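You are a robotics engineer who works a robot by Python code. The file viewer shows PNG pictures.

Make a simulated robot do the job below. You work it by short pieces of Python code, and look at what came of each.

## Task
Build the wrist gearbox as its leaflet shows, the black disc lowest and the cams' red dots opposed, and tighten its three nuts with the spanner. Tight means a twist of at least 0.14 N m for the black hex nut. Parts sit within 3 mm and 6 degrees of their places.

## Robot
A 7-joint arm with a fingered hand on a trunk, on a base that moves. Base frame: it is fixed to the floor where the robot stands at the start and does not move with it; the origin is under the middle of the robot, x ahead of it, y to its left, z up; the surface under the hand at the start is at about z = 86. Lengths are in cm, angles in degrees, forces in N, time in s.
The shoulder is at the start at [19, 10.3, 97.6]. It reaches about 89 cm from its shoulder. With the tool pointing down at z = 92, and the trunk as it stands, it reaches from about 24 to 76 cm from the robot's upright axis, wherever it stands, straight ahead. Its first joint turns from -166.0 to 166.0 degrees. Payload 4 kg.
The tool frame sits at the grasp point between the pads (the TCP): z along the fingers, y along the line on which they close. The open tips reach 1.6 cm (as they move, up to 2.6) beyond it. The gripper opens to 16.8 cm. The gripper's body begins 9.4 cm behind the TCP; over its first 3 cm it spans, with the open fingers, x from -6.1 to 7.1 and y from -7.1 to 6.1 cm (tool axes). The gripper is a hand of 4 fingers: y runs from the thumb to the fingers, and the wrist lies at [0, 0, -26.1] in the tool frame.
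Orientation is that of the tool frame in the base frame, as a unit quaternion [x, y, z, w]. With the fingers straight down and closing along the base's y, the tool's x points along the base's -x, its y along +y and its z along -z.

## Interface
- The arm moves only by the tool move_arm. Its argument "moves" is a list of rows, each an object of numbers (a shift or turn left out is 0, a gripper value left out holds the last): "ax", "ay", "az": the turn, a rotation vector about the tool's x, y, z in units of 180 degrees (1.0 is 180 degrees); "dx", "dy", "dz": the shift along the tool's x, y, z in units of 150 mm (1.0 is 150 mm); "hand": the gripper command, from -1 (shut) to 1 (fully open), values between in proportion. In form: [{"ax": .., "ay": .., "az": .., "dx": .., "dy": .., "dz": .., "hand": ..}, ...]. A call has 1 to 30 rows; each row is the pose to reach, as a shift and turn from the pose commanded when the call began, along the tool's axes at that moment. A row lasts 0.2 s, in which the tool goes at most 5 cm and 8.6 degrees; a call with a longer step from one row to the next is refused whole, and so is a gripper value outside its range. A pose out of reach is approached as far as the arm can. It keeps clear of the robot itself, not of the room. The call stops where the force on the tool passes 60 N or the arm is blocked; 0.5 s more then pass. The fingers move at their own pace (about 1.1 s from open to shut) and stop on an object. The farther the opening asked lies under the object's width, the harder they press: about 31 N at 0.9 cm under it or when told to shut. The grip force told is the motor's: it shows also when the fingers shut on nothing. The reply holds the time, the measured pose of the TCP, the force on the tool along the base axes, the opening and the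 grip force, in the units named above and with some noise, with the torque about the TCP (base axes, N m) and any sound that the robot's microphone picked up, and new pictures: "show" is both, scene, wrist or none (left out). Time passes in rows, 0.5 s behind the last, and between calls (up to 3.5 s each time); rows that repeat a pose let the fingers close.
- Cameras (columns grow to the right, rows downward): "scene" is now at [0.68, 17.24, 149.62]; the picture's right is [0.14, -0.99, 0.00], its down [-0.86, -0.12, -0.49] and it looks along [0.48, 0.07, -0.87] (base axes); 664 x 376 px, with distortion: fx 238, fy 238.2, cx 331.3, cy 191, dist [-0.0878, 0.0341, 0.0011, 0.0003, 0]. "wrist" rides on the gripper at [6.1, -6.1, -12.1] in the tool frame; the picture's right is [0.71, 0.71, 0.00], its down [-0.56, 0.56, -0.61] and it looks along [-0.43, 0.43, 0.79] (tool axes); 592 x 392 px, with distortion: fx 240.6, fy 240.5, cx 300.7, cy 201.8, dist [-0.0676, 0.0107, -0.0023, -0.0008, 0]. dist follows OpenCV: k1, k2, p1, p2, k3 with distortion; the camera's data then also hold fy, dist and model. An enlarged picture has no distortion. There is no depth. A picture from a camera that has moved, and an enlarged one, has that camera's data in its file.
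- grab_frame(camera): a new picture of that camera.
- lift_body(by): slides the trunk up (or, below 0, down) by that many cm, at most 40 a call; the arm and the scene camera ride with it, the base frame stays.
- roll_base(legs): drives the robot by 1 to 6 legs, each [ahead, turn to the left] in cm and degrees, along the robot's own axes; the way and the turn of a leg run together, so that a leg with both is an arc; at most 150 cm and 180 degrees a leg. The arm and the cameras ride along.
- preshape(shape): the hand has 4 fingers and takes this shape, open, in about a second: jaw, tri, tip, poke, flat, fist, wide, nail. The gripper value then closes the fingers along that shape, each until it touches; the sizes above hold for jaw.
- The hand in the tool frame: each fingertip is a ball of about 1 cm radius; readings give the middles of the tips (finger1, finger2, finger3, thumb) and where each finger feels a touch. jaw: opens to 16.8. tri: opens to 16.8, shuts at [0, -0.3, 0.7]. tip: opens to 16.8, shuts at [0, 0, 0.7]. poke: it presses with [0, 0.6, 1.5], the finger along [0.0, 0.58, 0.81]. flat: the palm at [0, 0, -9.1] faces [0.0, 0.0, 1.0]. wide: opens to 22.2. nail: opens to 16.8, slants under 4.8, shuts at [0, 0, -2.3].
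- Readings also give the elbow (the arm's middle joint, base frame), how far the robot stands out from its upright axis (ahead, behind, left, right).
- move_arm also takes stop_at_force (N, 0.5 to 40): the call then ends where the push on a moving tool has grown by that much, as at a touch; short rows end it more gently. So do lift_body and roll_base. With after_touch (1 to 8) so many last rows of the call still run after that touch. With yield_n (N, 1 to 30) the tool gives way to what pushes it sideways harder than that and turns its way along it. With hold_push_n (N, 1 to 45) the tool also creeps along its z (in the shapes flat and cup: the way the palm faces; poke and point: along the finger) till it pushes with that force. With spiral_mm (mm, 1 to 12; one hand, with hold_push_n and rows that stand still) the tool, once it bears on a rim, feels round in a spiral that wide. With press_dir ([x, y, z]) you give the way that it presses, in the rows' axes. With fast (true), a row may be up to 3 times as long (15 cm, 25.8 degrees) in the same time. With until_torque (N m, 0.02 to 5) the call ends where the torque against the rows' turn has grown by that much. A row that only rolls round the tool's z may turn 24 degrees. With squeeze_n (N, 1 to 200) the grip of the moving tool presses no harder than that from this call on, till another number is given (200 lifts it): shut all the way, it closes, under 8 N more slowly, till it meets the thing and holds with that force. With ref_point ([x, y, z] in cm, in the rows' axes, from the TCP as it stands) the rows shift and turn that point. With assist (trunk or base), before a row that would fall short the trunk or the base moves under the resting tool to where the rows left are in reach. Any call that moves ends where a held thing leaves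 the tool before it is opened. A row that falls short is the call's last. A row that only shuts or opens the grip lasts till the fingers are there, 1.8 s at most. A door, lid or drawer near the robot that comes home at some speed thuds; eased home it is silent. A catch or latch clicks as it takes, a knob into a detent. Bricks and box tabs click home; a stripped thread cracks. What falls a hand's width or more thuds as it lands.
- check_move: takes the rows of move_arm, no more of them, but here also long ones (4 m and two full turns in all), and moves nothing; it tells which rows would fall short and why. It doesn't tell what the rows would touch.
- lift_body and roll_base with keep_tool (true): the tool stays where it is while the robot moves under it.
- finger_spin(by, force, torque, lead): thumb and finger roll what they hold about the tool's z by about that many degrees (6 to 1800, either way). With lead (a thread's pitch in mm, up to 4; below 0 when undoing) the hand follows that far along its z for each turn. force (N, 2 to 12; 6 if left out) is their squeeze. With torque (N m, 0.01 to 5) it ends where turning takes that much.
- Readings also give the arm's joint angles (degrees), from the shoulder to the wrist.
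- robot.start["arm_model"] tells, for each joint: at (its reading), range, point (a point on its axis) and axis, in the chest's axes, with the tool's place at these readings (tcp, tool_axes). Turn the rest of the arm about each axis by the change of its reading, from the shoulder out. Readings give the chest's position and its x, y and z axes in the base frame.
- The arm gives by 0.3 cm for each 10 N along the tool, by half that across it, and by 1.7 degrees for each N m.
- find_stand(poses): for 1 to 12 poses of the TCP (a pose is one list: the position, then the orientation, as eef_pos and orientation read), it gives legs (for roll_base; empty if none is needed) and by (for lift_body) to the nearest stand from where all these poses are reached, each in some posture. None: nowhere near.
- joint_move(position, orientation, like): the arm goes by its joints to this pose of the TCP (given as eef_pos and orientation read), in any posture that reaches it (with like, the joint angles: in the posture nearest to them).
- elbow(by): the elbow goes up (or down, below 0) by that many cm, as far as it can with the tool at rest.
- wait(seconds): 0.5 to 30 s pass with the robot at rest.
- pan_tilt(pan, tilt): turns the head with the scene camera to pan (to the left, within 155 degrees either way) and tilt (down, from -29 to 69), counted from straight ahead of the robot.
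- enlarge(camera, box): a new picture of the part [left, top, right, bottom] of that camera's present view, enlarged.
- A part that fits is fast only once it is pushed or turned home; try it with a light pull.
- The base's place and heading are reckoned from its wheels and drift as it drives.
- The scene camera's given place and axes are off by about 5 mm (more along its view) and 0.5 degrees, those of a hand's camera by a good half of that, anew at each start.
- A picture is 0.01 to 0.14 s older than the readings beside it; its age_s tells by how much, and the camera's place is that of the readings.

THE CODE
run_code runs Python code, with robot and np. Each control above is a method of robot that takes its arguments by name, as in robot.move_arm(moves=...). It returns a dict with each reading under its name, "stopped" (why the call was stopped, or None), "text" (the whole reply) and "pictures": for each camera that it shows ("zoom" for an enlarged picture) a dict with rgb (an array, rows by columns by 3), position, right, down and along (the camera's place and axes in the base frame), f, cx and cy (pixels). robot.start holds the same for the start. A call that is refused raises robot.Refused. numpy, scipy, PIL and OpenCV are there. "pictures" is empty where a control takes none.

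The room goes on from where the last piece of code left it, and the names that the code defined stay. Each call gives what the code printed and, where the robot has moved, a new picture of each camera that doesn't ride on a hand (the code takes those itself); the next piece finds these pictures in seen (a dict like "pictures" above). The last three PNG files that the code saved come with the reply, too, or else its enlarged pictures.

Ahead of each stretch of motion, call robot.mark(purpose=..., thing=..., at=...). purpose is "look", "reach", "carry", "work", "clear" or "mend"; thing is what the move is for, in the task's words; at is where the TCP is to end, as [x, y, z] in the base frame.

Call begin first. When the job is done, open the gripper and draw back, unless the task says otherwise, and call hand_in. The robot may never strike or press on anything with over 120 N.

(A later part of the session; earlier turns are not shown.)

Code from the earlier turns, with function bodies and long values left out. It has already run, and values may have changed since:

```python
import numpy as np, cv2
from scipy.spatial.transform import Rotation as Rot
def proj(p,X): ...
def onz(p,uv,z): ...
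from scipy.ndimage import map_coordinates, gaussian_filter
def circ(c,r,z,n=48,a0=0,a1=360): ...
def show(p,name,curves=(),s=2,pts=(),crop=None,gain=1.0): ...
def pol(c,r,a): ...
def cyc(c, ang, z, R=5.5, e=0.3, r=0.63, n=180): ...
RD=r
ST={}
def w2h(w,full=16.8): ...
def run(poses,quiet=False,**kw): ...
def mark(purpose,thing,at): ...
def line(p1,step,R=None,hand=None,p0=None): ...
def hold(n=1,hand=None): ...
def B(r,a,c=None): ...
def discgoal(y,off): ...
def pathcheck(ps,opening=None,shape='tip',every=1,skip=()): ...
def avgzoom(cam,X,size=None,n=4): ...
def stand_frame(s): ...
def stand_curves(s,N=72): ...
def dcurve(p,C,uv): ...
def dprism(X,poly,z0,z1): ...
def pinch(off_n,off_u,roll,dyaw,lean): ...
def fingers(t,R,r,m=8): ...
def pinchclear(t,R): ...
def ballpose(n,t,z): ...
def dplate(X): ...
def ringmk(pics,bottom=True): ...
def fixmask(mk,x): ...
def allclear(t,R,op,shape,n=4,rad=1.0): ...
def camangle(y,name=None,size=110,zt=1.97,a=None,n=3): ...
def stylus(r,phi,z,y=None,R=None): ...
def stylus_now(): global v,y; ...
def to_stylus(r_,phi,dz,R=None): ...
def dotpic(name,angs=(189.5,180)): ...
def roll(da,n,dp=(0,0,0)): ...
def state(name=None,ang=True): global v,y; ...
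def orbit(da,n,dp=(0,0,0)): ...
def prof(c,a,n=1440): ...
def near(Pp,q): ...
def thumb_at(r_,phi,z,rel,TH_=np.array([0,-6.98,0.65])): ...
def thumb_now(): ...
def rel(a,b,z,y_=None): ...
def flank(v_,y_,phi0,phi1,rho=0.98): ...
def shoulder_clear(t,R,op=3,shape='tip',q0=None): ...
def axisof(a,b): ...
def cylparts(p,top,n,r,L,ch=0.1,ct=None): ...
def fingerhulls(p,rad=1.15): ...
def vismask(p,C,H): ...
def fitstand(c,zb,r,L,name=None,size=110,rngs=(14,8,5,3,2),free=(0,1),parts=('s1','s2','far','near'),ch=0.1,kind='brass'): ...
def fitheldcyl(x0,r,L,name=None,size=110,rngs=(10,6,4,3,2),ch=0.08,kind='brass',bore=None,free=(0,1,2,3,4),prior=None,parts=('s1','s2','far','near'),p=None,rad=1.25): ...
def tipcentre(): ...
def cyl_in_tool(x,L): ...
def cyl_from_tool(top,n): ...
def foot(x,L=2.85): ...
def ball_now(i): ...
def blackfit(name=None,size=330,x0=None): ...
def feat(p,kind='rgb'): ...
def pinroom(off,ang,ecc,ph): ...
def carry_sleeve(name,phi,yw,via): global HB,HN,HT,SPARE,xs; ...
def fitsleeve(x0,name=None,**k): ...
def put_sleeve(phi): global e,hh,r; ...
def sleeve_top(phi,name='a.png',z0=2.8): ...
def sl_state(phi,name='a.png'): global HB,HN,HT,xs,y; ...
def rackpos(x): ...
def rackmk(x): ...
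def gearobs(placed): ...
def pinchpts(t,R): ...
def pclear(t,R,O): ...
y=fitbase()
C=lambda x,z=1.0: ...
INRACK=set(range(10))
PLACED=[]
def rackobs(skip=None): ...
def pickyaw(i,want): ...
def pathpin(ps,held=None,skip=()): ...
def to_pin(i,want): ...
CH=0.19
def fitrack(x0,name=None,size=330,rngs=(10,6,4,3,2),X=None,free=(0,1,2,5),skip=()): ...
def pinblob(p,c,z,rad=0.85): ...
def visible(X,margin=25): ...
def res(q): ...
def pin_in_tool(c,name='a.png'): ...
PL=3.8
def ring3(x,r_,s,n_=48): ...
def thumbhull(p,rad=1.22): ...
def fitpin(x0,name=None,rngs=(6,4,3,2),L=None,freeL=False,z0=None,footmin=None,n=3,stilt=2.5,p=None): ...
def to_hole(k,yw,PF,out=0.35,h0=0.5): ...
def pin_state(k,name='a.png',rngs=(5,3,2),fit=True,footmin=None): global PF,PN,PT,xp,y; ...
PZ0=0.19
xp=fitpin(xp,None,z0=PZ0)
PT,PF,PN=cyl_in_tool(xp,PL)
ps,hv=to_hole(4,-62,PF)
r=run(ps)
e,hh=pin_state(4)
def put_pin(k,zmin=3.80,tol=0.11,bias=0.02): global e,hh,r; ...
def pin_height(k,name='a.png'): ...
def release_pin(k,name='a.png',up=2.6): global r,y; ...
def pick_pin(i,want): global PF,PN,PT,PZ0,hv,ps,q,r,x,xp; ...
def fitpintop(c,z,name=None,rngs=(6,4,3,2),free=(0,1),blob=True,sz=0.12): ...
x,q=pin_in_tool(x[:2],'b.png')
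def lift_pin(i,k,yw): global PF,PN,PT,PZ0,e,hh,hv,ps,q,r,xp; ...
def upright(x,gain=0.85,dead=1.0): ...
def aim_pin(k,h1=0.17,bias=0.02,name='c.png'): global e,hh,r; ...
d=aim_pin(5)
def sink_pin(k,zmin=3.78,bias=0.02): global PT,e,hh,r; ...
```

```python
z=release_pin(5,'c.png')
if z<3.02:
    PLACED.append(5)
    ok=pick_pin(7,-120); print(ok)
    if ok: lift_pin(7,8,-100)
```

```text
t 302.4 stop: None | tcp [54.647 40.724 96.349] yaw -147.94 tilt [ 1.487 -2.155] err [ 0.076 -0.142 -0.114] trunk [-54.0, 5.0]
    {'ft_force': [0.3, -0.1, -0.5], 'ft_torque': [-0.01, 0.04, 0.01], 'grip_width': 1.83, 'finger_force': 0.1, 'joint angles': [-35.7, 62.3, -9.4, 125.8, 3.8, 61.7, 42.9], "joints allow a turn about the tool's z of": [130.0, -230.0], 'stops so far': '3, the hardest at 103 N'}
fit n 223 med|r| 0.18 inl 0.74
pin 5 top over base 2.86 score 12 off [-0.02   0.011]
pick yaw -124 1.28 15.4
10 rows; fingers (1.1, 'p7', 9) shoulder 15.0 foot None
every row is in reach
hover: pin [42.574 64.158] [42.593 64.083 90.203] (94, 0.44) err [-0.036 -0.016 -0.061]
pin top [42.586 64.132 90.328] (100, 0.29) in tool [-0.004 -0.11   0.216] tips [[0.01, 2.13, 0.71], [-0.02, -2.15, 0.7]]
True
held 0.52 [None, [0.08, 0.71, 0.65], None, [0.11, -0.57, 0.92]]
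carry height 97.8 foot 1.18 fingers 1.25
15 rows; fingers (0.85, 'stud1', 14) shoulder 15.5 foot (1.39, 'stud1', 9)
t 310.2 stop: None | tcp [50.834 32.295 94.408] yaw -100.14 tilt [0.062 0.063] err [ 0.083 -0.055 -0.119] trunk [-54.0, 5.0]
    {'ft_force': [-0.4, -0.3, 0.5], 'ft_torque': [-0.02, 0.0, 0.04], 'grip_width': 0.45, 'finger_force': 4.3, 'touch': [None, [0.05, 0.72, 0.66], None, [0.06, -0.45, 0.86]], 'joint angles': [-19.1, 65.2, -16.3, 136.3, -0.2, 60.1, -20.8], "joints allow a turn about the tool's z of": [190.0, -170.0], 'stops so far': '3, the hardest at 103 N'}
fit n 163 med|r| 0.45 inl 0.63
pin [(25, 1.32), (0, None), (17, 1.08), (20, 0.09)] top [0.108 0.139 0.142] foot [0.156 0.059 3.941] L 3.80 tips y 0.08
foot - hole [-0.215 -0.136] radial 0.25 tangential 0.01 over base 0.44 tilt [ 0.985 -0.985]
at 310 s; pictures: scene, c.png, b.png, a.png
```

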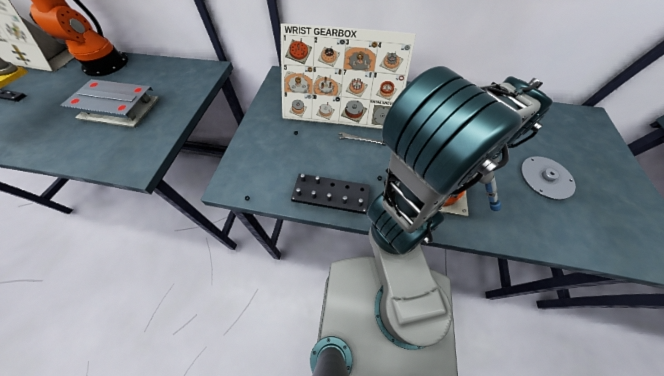

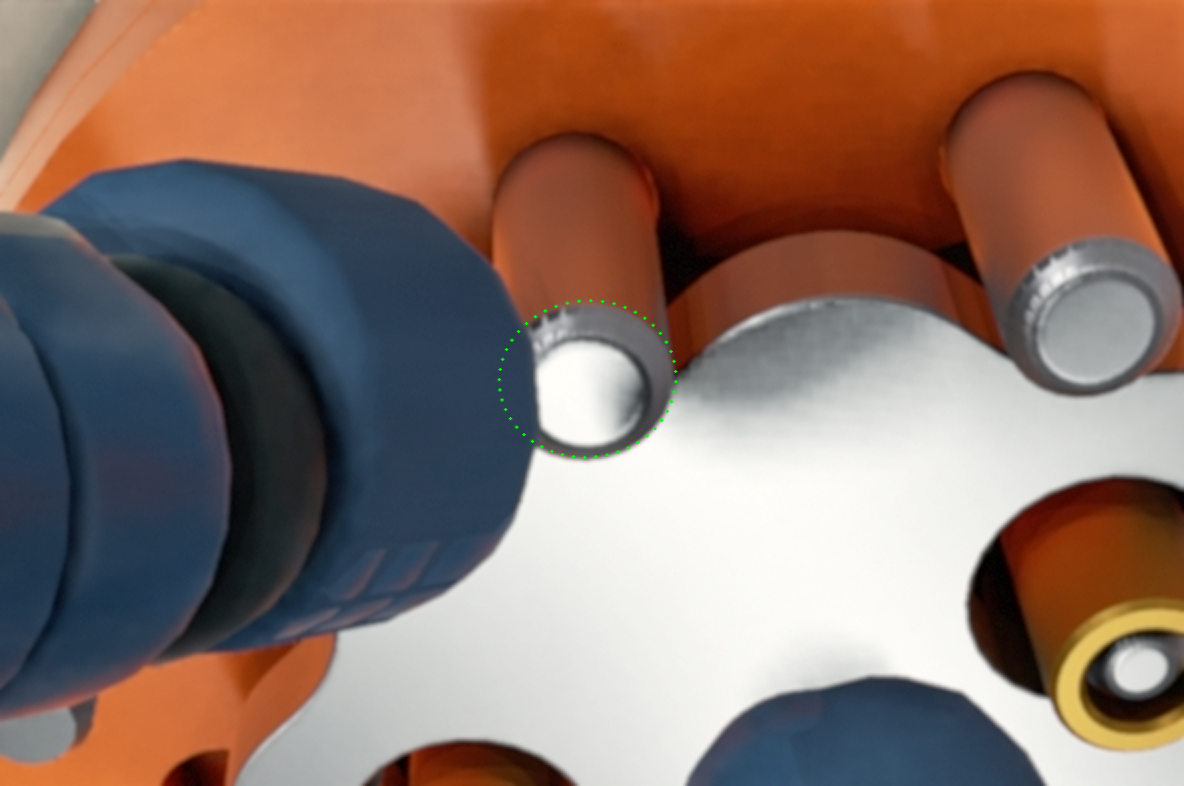

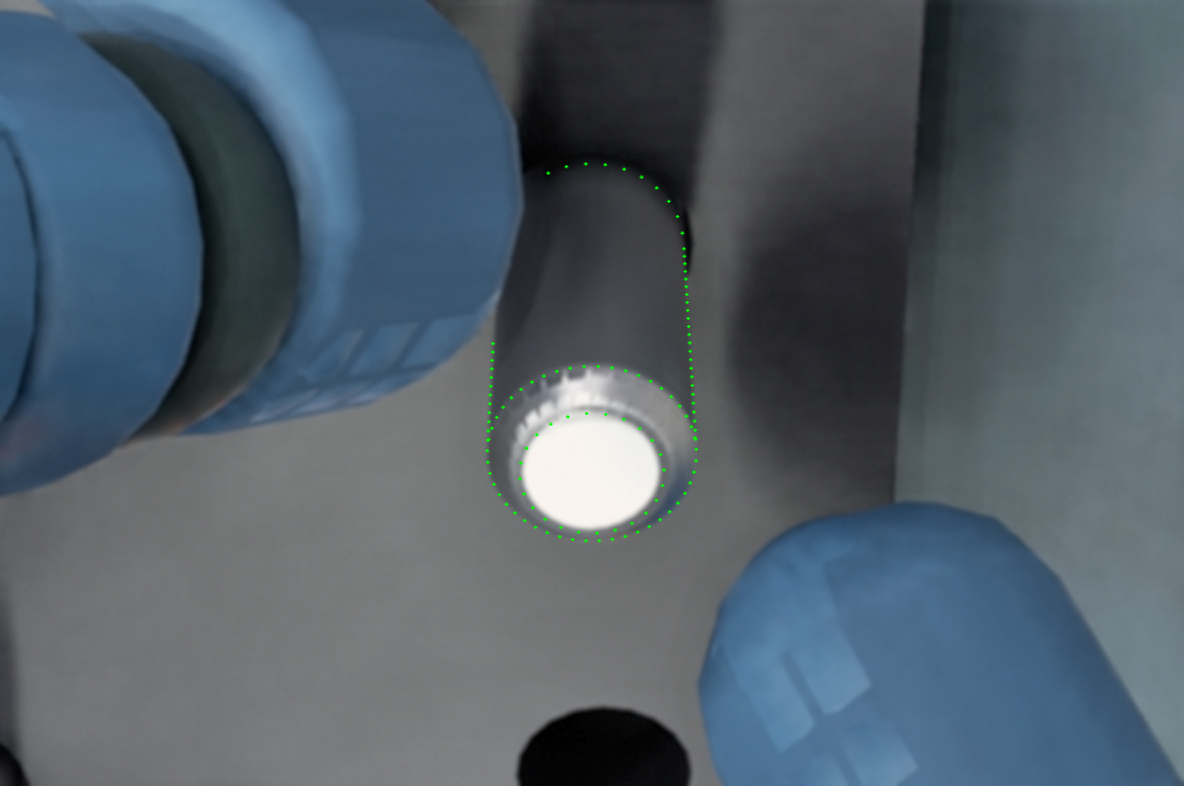

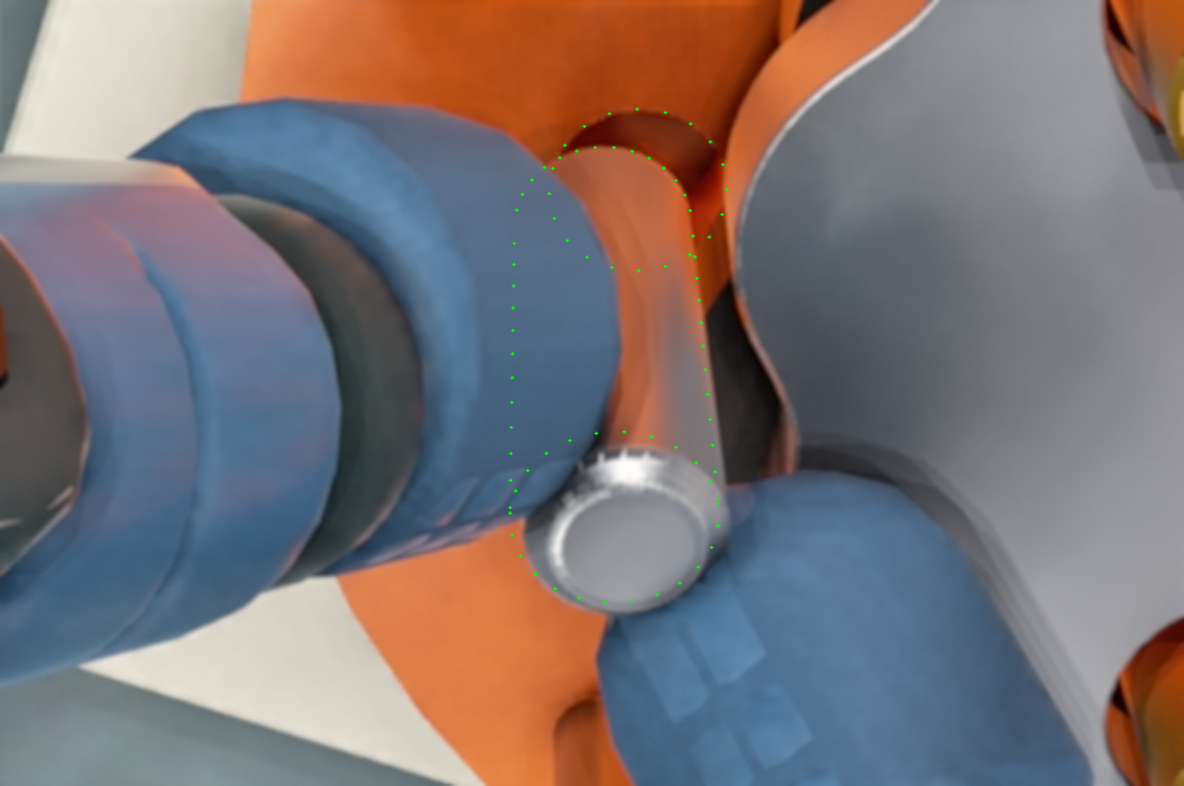

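```python
_fitpin=fitpin
def fitpin(x0,name=None,rngs=(6,4,3,2),z0=None,footmin=None,search=True,**kw):
    p=avgzoom('wrist',np.array(x0[:3])-[0,0,1.6],110,n=3); x0=np.array(x0,float)
    if search:
        H=thumbhull(p); F=feat(p,'rgb'); G=np.sqrt(sum((np.gradient(F[...,k],axis=a))**2 for k in range(3) for a in (0,1))); G=np.minimum(G,6)
        C=np.vstack([ring3(x0,0.6,CH,64),ring3(x0,0.41,0,20)]); m=vismask(p,C,H); uv=proj(p,C)[m]
        sc=[(map_coordinates(G,[uv[:,1]+b,uv[:,0]+a],order=1).mean(),a,b) for a in np.arange(-16,16.1,1) for b in np.arange(-16,16.1,1)]
        s,a,b=max(sc); f=foot(x0,PL); top=onz(p,proj(p,x0[:3])[0]+[a,b],x0[2])[0]; n=top-f
        x0[:3]=top; x0[3:5]=np.degrees(np.arctan(n[:2]/n[2]))
    x=_fitpin(x0,name,rngs=rngs,z0=z0,footmin=footmin,p=p,**kw); fitpin.p=_fitpin.p if hasattr(_fitpin,'p') and False else p
    return x
e,hh=pin_state(8); print(RD['fingertips'])
```

```text
fit n 169 med|r| 0.48 inl 0.63
pin [(31, 0.5), (0, None), (24, 0.11), (21, 0.1)] top [0.112 0.229 0.099] foot [0.172 0.025 3.893] L 3.80 tips y 0.08
foot - hole [-0.245 -0.115] radial 0.27 tangential -0.02 over base 0.49 tilt [ 2.816 -1.49 ]
[[11.4, -0.01, -0.36], [0.01, 1.36, 0.72], [-11.46, -0.06, -0.42], [0.02, -1.21, 0.78]]
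at 310 s; pictures: a.png
```

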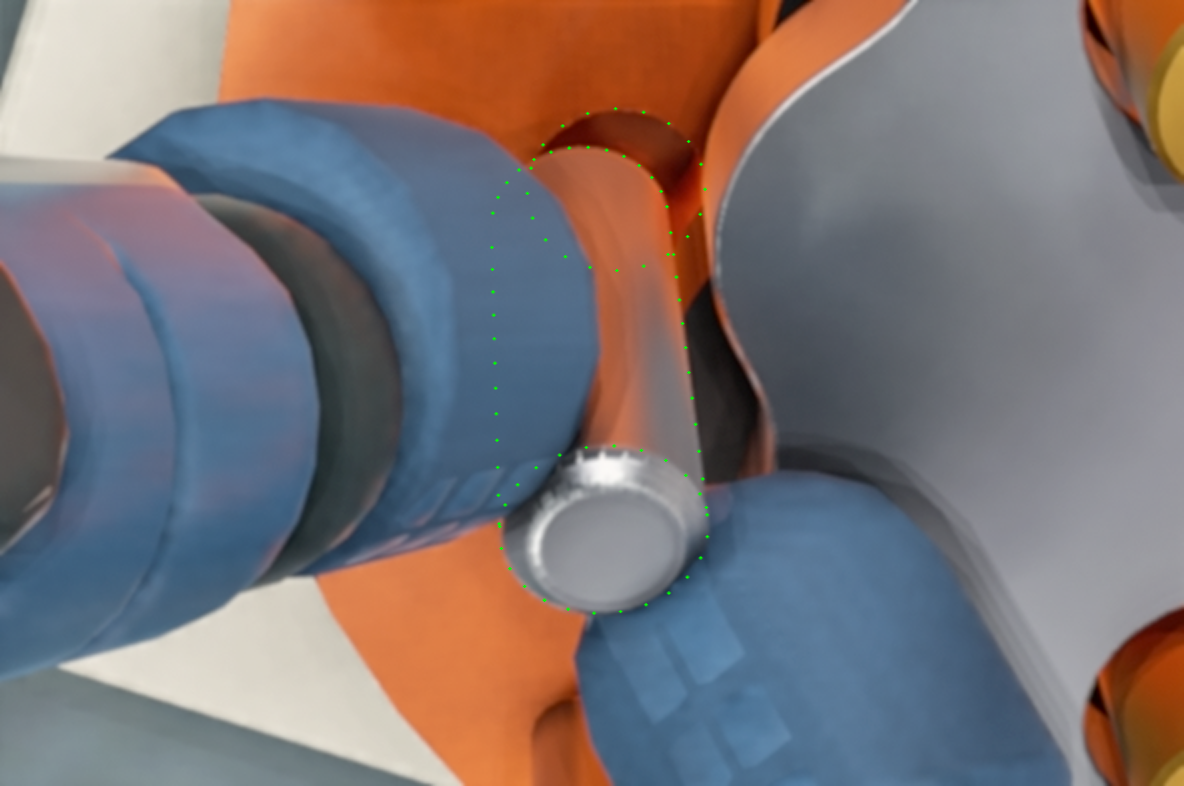

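```python
d=aim_pin(8,bias=0.07); print(d)
if d<0.14: sink_pin(8,zmin=3.74,bias=0.05)
```

```text
fit n 159 med|r| 0.33 inl 0.69
pin [(31, 0.43), (0, None), (24, 0.21), (20, 0.09)] top [0.111 0.226 0.108] foot [0.17  0.031 3.902] L 3.80 tips y 0.08
foot - hole [-0.051 -0.138] radial 0.11 tangential 0.09 over base 0.14 tilt [ 0.361 -0.18 ]
0.10347402184579725
t 311.9 stop: None | tcp [50.901 32.629 93.902] yaw -100.12 tilt [ 2.313 -1.217] err [ 0.121  0.012 -0.01 ] trunk [-54.0, 5.0]
    {'ft_force': [0.5, -0.2, -0.4], 'ft_torque': [0.01, -0.02, 0.0], 'grip_width': 0.45, 'finger_force': 4.2, 'touch': [None, [0.09, 0.66, 0.69], None, [0.02, -0.5, 0.78]], 'joint angles': [-20.2, 65.9, -18.0, 138.9, -0.2, 56.5, -20.6], "joints allow a turn about the tool's z of": [190.0, -160.0], 'stops so far': '3, the hardest at 103 N'}
fit n 165 med|r| 0.35 inl 0.65
foot - hole [-0.038  0.046] radial 0.01 tangential -0.06 over base -0.07 tilt [ 0.419 -0.173]
tcp over base 3.83
at 312 s; pictures: scene, c.png, a.png
```

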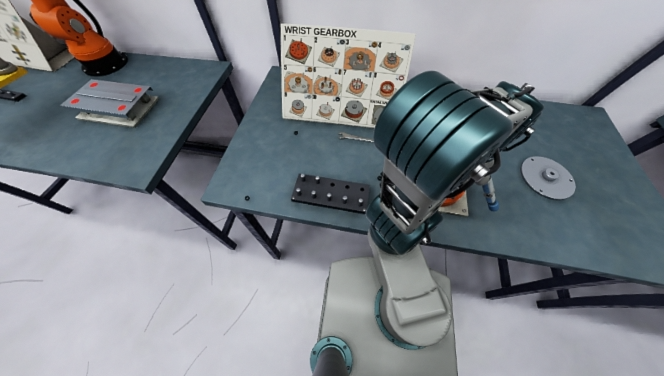

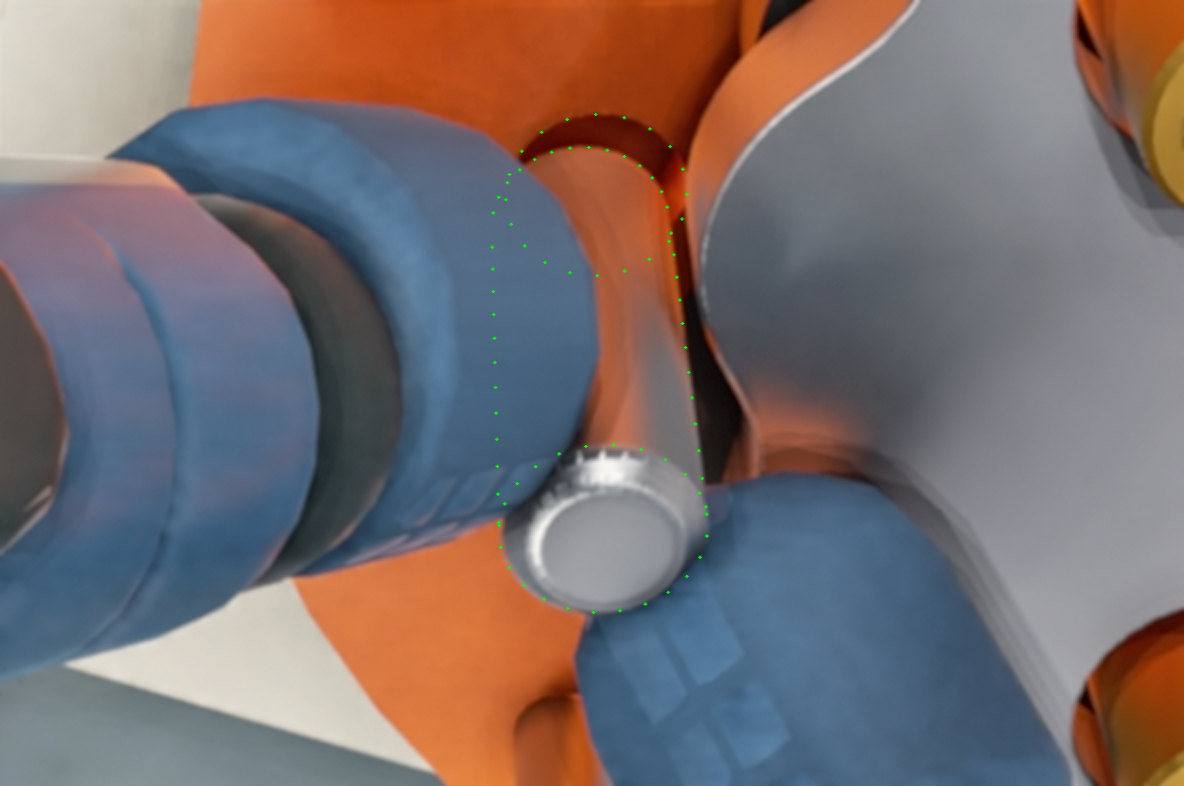

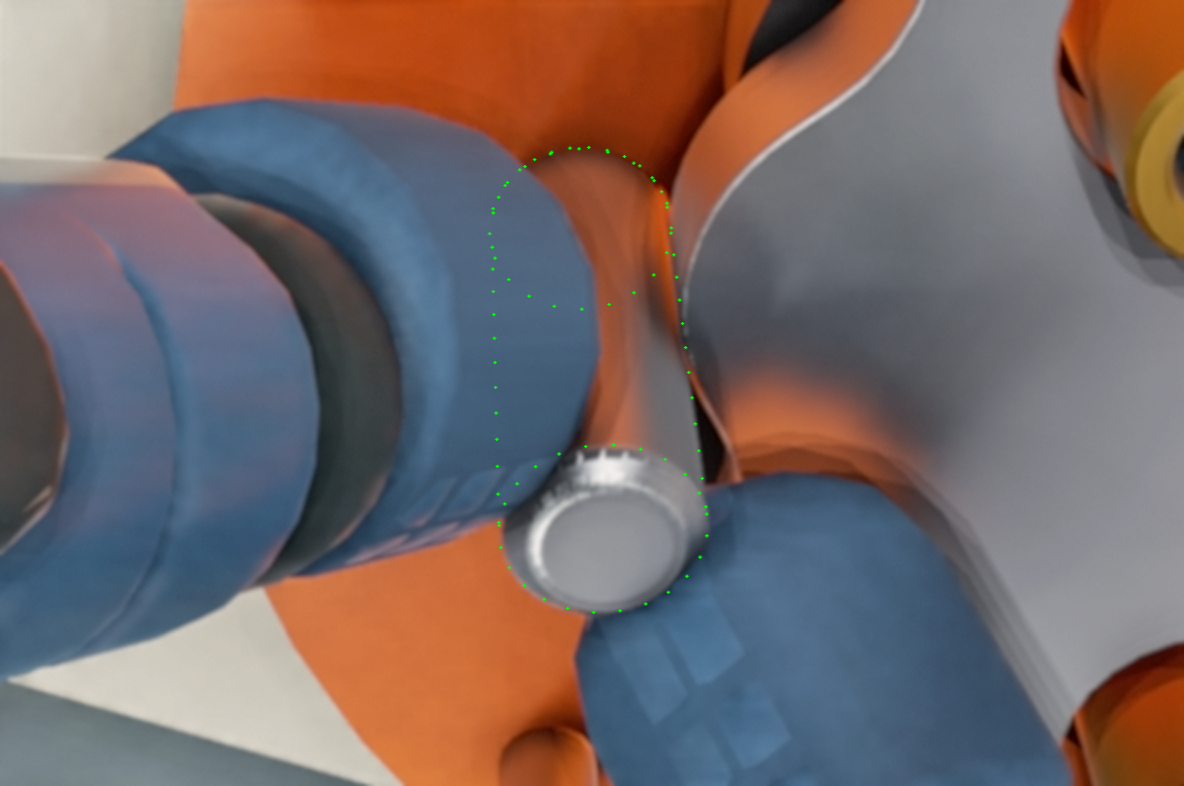

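```python
state(None,ang=False); xb=blackfit(size=200); ref=avgzoom('wrist',np.r_[B(5.2,262),y[2]+1],110,n=3); yref=y.copy()
def blackview(name):
    p=avgzoom('wrist',np.r_[B(5.2,258),y[2]+0.5],100,n=3)
    x0=np.r_[discgoal(y,0.25)+pol((0,0),-0.047,y[3])+pol((0,0),-0.05,y[3]+90),y[3]-1.7]
    show(p,name,[cyc(x0[:2],x0[2],y[2]+1.0,5.5,0.25,0.675,240),circ(B(5.5,252),0.62,y[2],24)],gain=1.5)
blackview('b.png')
p0=ST['CP'].copy(); R=ST['CR']; u=np.r_[pol((0,0),1,y[3]+88),0]; p1=p0-[0,0,0.14]
mark('work','steel pin',p1)
r=run([(p1,R,None),(p1+0.15*u,R,None),(p1+0.3*u,R,None),(p1+0.42*u,R,None)],stop_at_force=7)
state(None,ang=False); xb=blackfit(size=200); blackview('c.png'); e,hh=pin_state(8,fit=False)
```

```text
base [ 55.937  35.384  90.075 -77.954] disc [ 55.782  35.645  92.081 -77.949] | off goal [-0.102  0.016] |e| 0.104 ang 0.01 h 2.005
tcp rel (phi0,phi90) 1.64 -5.50 z 3.83 yaw rel -112.2 | disc off (phi0,phi90) -0.037 -0.097
fit n 16 med|r| 0.08 inl 0.81
black off (phi0,phi90) -0.229 0.003 ang 0.94 16
t 313.2 stop: None | tcp [51.202 32.453 93.638] yaw -100.05 tilt [ 2.326 -1.178] err [ 0.009 -0.237 -0.133] trunk [-54.0, 5.0]
    {'ft_force': [-0.2, -0.1, 1.2], 'ft_torque': [0.0, 0.02, -0.01], 'grip_width': 0.38, 'finger_force': 4.1, 'touch': [None, [0.03, 0.13, 0.81], None, [0.09, -0.39, 0.89]], 'joint angles': [-20.0, 65.4, -17.2, 138.4, -0.3, 56.2, -20.2], "joints allow a turn about the tool's z of": [190.0, -160.0], 'stops so far': '3, the hardest at 103 N'}
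base [ 55.909  35.264  89.889 -77.99 ] disc [ 55.88   35.572  91.896 -79.097] | off goal [0.023 0.064] |e| 0.068 ang -1.11 h 2.007
tcp rel (phi0,phi90) 1.77 -5.19 z 3.75 yaw rel -112.1 | disc off (phi0,phi90) -0.057 0.036
fit n 11 med|r| 0.02 inl 1.00
black off (phi0,phi90) -0.593 0.118 ang 7.02 17
fit n 169 med|r| 0.40 inl 0.66
foot - hole [ 0.293 -0.012] radial -0.25 tangential 0.16 over base -0.16 tilt [ 0.408 -0.208]
at 313 s; pictures: scene, b.png, c.png, a.png
```

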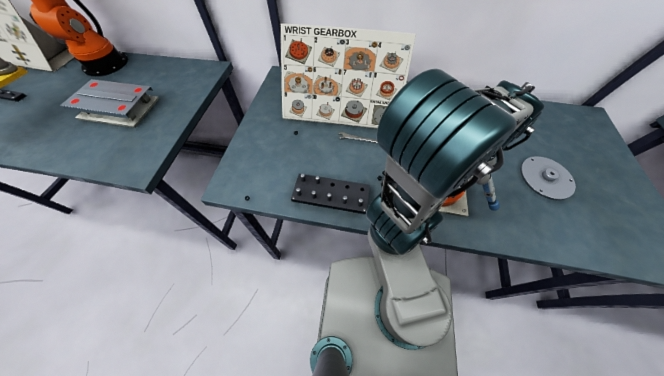

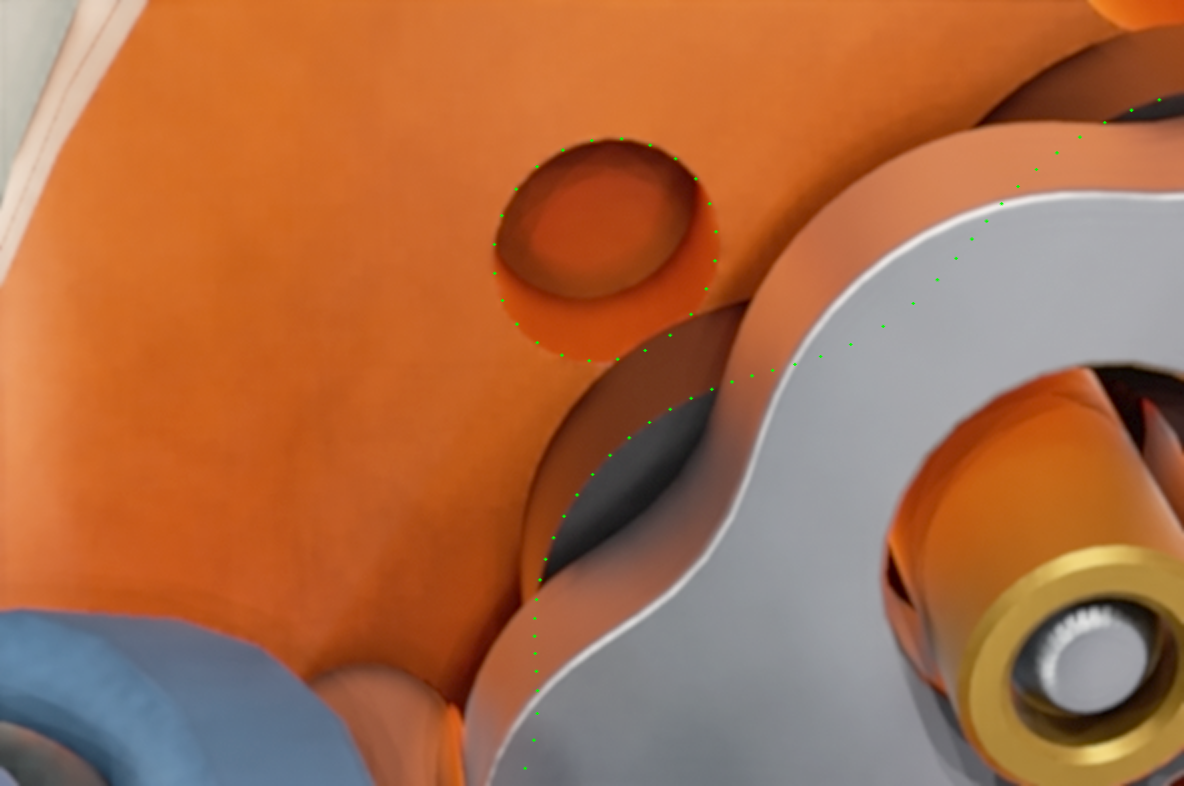

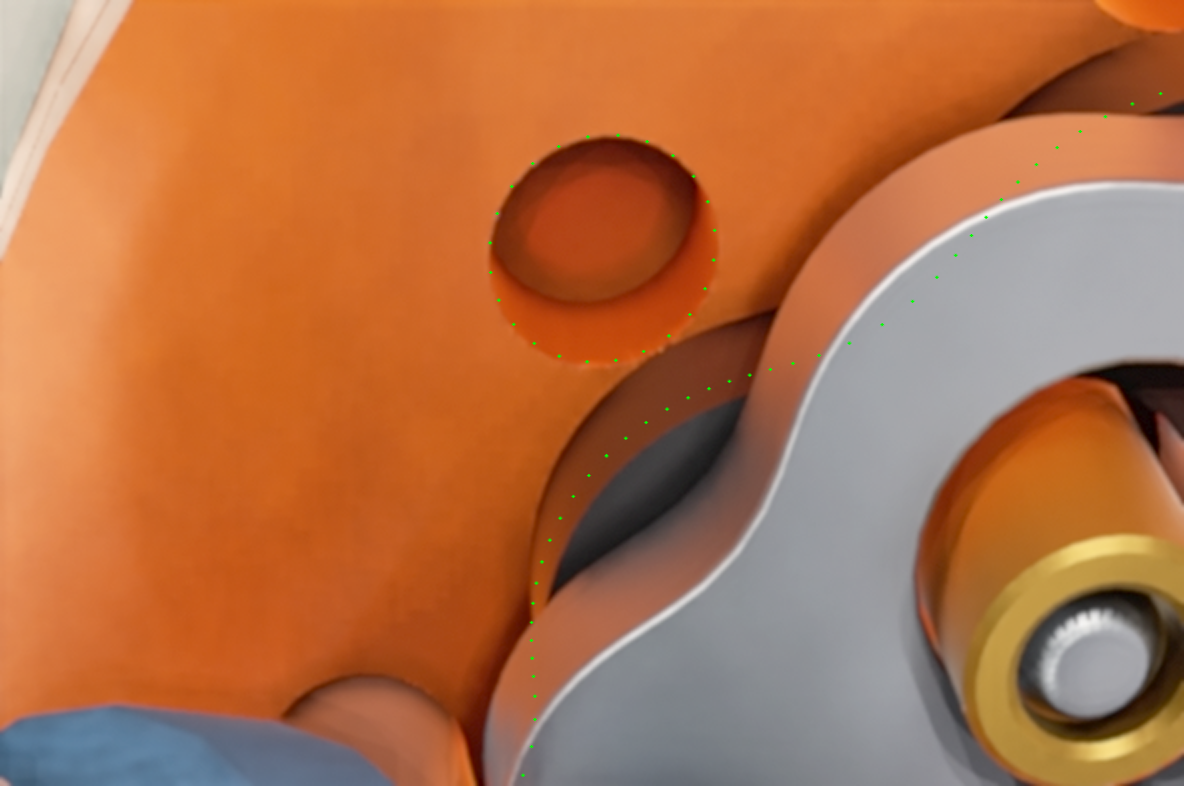

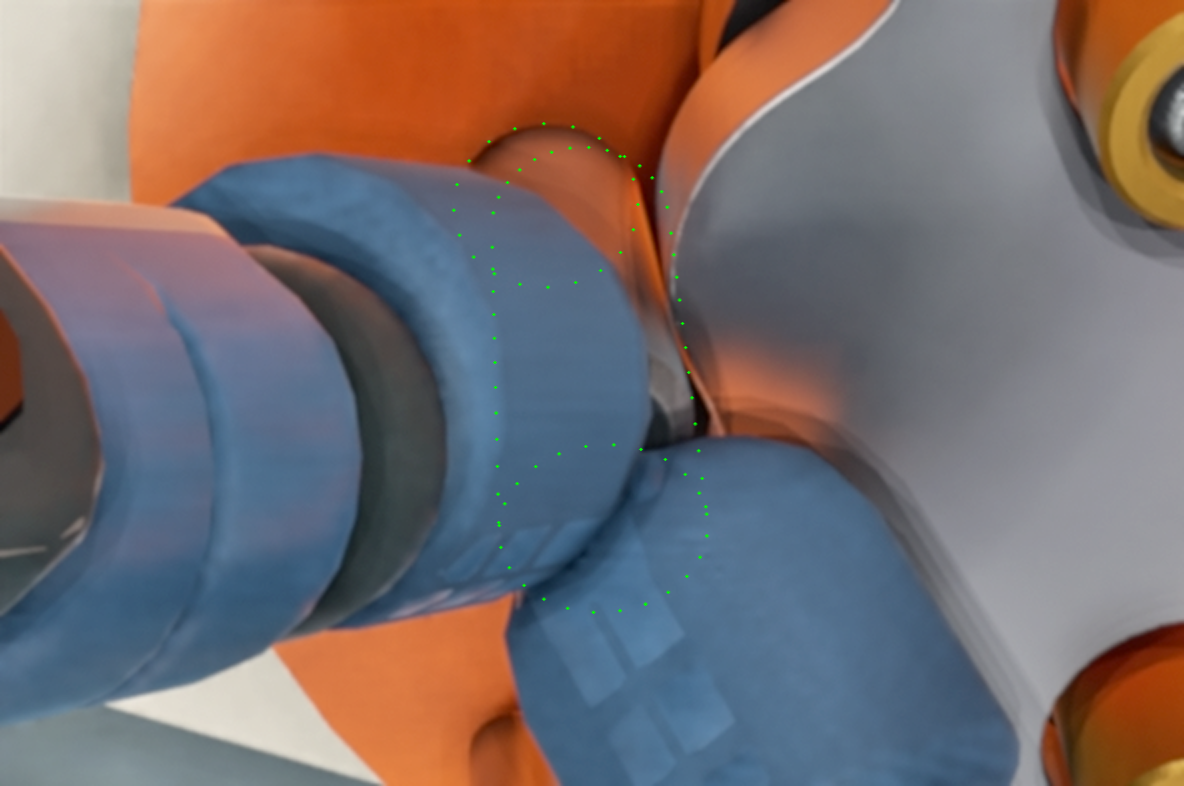

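```python
p0=ST['CP'].copy(); R=ST['CR']; mark('clear','steel pin',p0+[0,0,2.8])
r=run([(p0-0.1*u+[0,0,0.1],R,w2h(1.9)),(p0-0.25*u+[0,0,0.3],R,None),(p0-0.25*u+[0,0,1.2],R,None),(p0-0.25*u+[0,0,2.8],R,None)],squeeze_n=200)
state(None); z=pin_height(8,'a.png'); xb=blackfit('c.png')
```

```text
t 314.5 stop: None | tcp [51.007 32.531 96.509] yaw -100.07 tilt [ 2.265 -1.23 ] err [ 0.061 -0.115 -0.062] trunk [-54.0, 5.0]
    {'ft_force': [0.3, 0.2, -0.3], 'ft_torque': [0.01, 0.04, 0.02], 'grip_width': 1.86, 'finger_force': 0.0, 'joint angles': [-20.1, 65.8, -20.3, 135.3, -0.3, 62.4, -20.4], "joints allow a turn about the tool's z of": [190.0, -160.0], 'stops so far': '3, the hardest at 103 N'}
base [ 55.935  35.322  90.058 -77.822] disc [ 55.914  35.624  92.058 -78.958] | off goal [0.032 0.057] |e| 0.065 ang -1.14 h 2.000
tcp rel (phi0,phi90) 1.69 -5.41 z 6.45 yaw rel -112.2 | disc off (phi0,phi90) -0.049 0.043
dot vs cam centre 2.0 deg (r 0.974) | vs axis -0.8 deg (r 1.229) | cam centre off [0.047 0.016] rdot 0.31 60 32
pin 8 top over base 2.86 score 14 off [-0.001 -0.019]
fit n 40 med|r| 0.21 inl 0.62
black off (phi0,phi90) -0.107 0.090 ang -0.57 44
at 314 s; pictures: scene, b.png, a.png, c.png
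```

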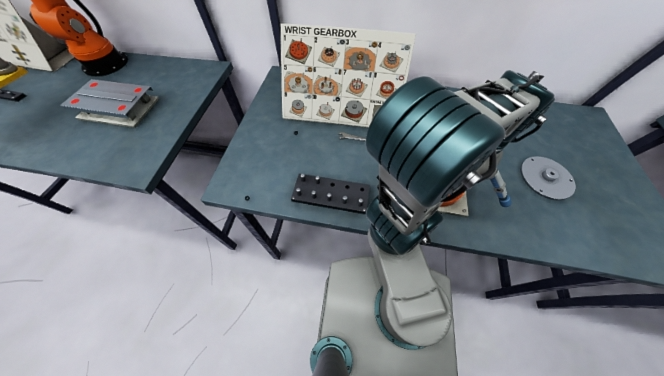

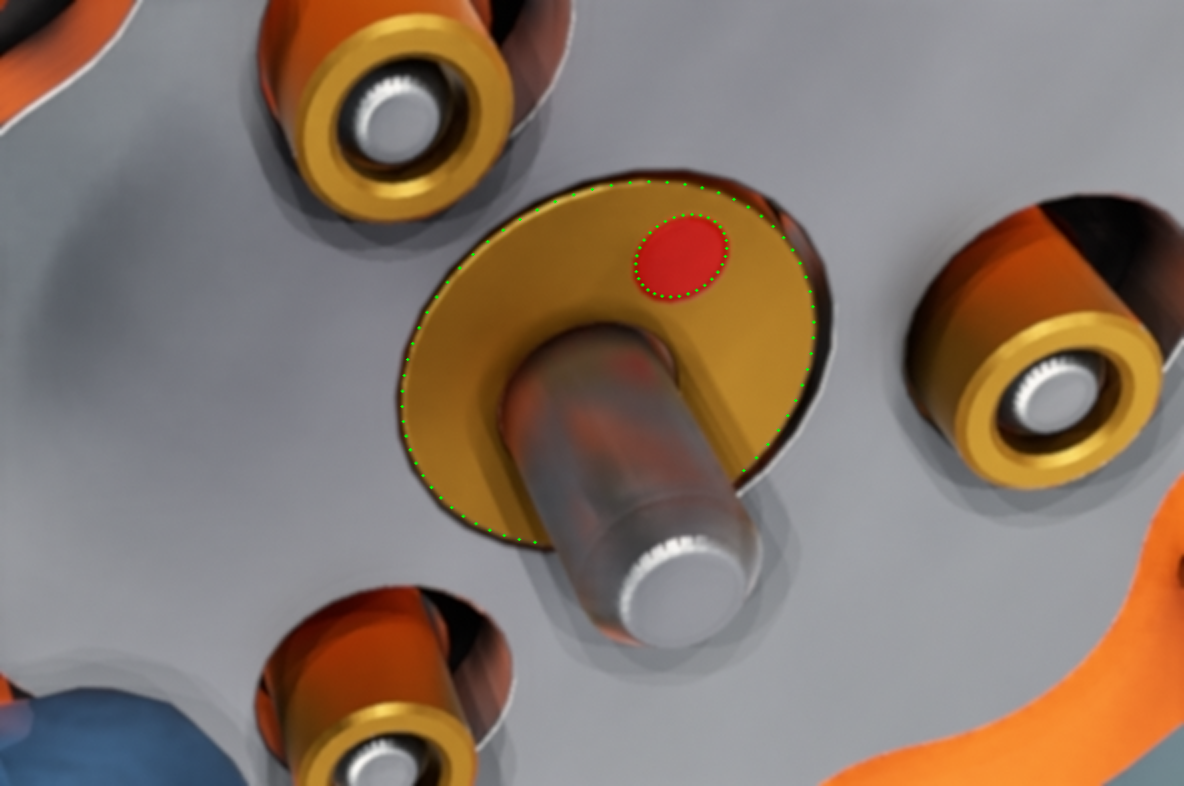

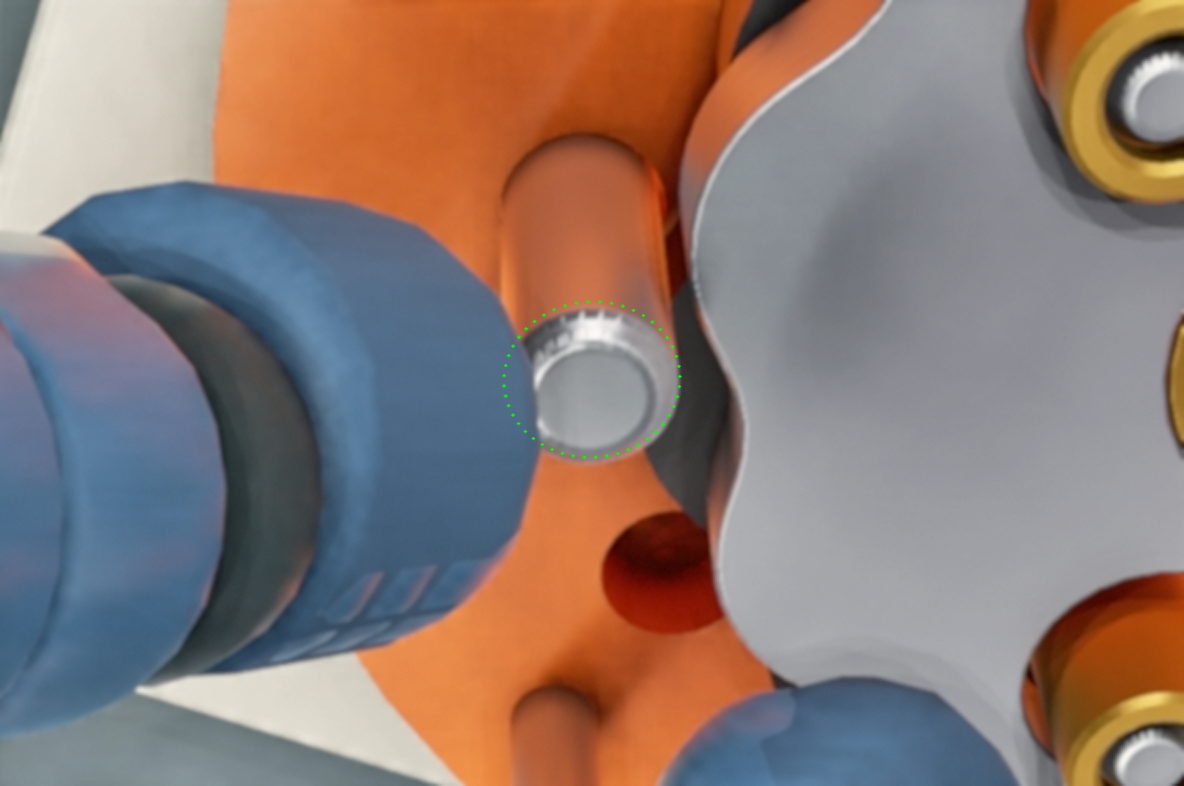

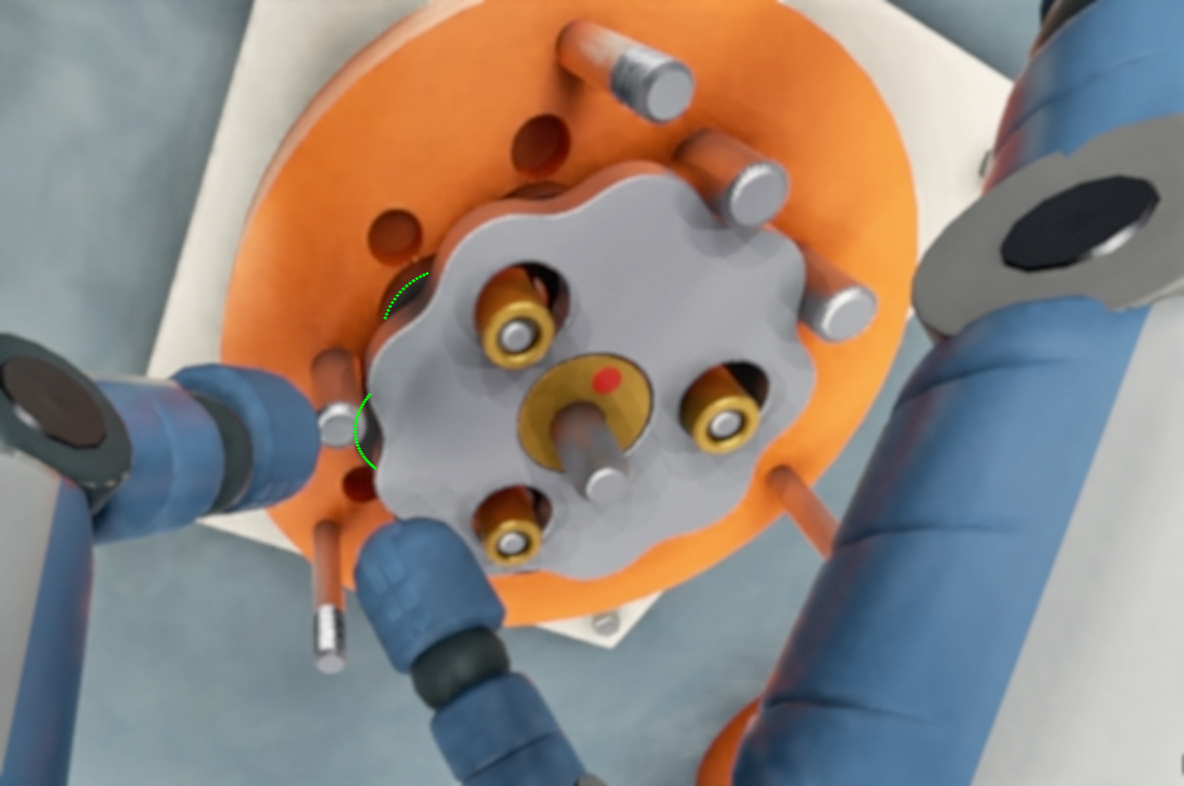

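```python
PLACED.append(8)
print('grey ',pinroom((-0.049,0.043),-1.14,-0.25,20)); print('black',pinroom((-0.045,0.04),-1.2,0.25,0))
def lift_pin(i,k,yw):
    global r,xp,PT,PF,PN,PZ0,ps,hv,e,hh,q
    t0,R=ST['M']; d=np.array([q[0]-0.03,q[1]-tipcentre()[1],q[2]-0.2]); d=np.where(np.abs(d)>0.12,d*0.8,0)
    if d.any(): r=run([(ST['CP']+R.apply(d),ST['CR'],None)],quiet=True)
    r=run(hold(1,-1.0),squeeze_n=4,quiet=True)
    tc=RD.get('touch'); assert tc and tc[1] and tc[3] and RD['grip_width']>0.35,RD
    INRACK.discard(i); q=q-d; PZ0=float(q[2]); print('held',RD['grip_width'],tc)
    t,R=ST['M']; PT=np.array([q[0],tipcentre()[1],q[2]]); PN=np.array([0,0,-1.]); PF=PT+[0,0,PL]
    ps,hv=to_hole(k,yw,PF); w,sh,wh=pathpin(ps,PF); assert sh>10.3 and w>0.0
    mark('carry','steel pin',hv)
    r=run(ps); assert not r['stopped']
    e,hh=pin_state(k,rngs=(9,5,3,2))
ok=pick_pin(4,-130); print(ok)
if ok: lift_pin(4,7,-142)
```

```text
grey  [ 0.125  0.083  0.038 -0.004 -0.027  0.005  0.109  0.17   0.176  0.158]
black [0.114 0.104 0.076 0.054 0.04  0.034 0.036 0.046 0.063 0.088]
pick yaw -130 1.35 12.9
9 rows; fingers (1.1, 'p4', 8) shoulder 11.4 foot None
every row is in reach
hover: pin [39.501 54.275] [39.51  54.214 90.242] (91, 0.5) err [-0.006 -0.034  0.102]
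pin top [39.609 54.299 90.3  ] (100, 0.36) in tool [-0.014 -0.035  0.07 ] tips [[-0.05, 2.15, 0.56], [-0.02, -2.2, 0.78]]
True
held 0.81 [None, [-0.05, 0.67, 0.58], None, [0.05, -0.55, 0.75]]
carry height 97.8 foot 1.97 fingers 2.39
12 rows; fingers (0.75, 'pin8', 11) shoulder 14.7 foot (1.4, 'sl240', 10)
t 322.5 stop: None | tcp [50.135 35.98  94.279] yaw -141.87 tilt [ 0.033 -0.263] err [ 0.113 -0.079 -0.205] trunk [-54.0, 5.0]
    {'ft_force': [0.1, 0.1, -0.4], 'ft_torque': [0.03, -0.02, -0.02], 'grip_width': 0.76, 'finger_force': 4.3, 'touch': [None, [0.13, 0.62, 0.52], None, [-0.03, -0.47, 0.7]], 'joint angles': [-50.5, 93.6, -2.3, 122.8, 0.4, 59.4, 23.4], "joints allow a turn about the tool's z of": [140.0, -200.0], 'stops so far': '3, the hardest at 103 N'}
fit n 170 med|r| 0.53 inl 0.60
pin [(18, 1.08), (0, None), (24, 0.2), (18, 0.05)] top [0.07  0.237 0.117] foot [ 0.049 -0.041  3.906] L 3.80 tips y 0.17
foot - hole [-0.28  0.09] radial 0.29 tangential -0.06 over base 0.44 tilt [ 2.808 -2.852]
at 323 s; pictures: scene, b.png, a.png
```

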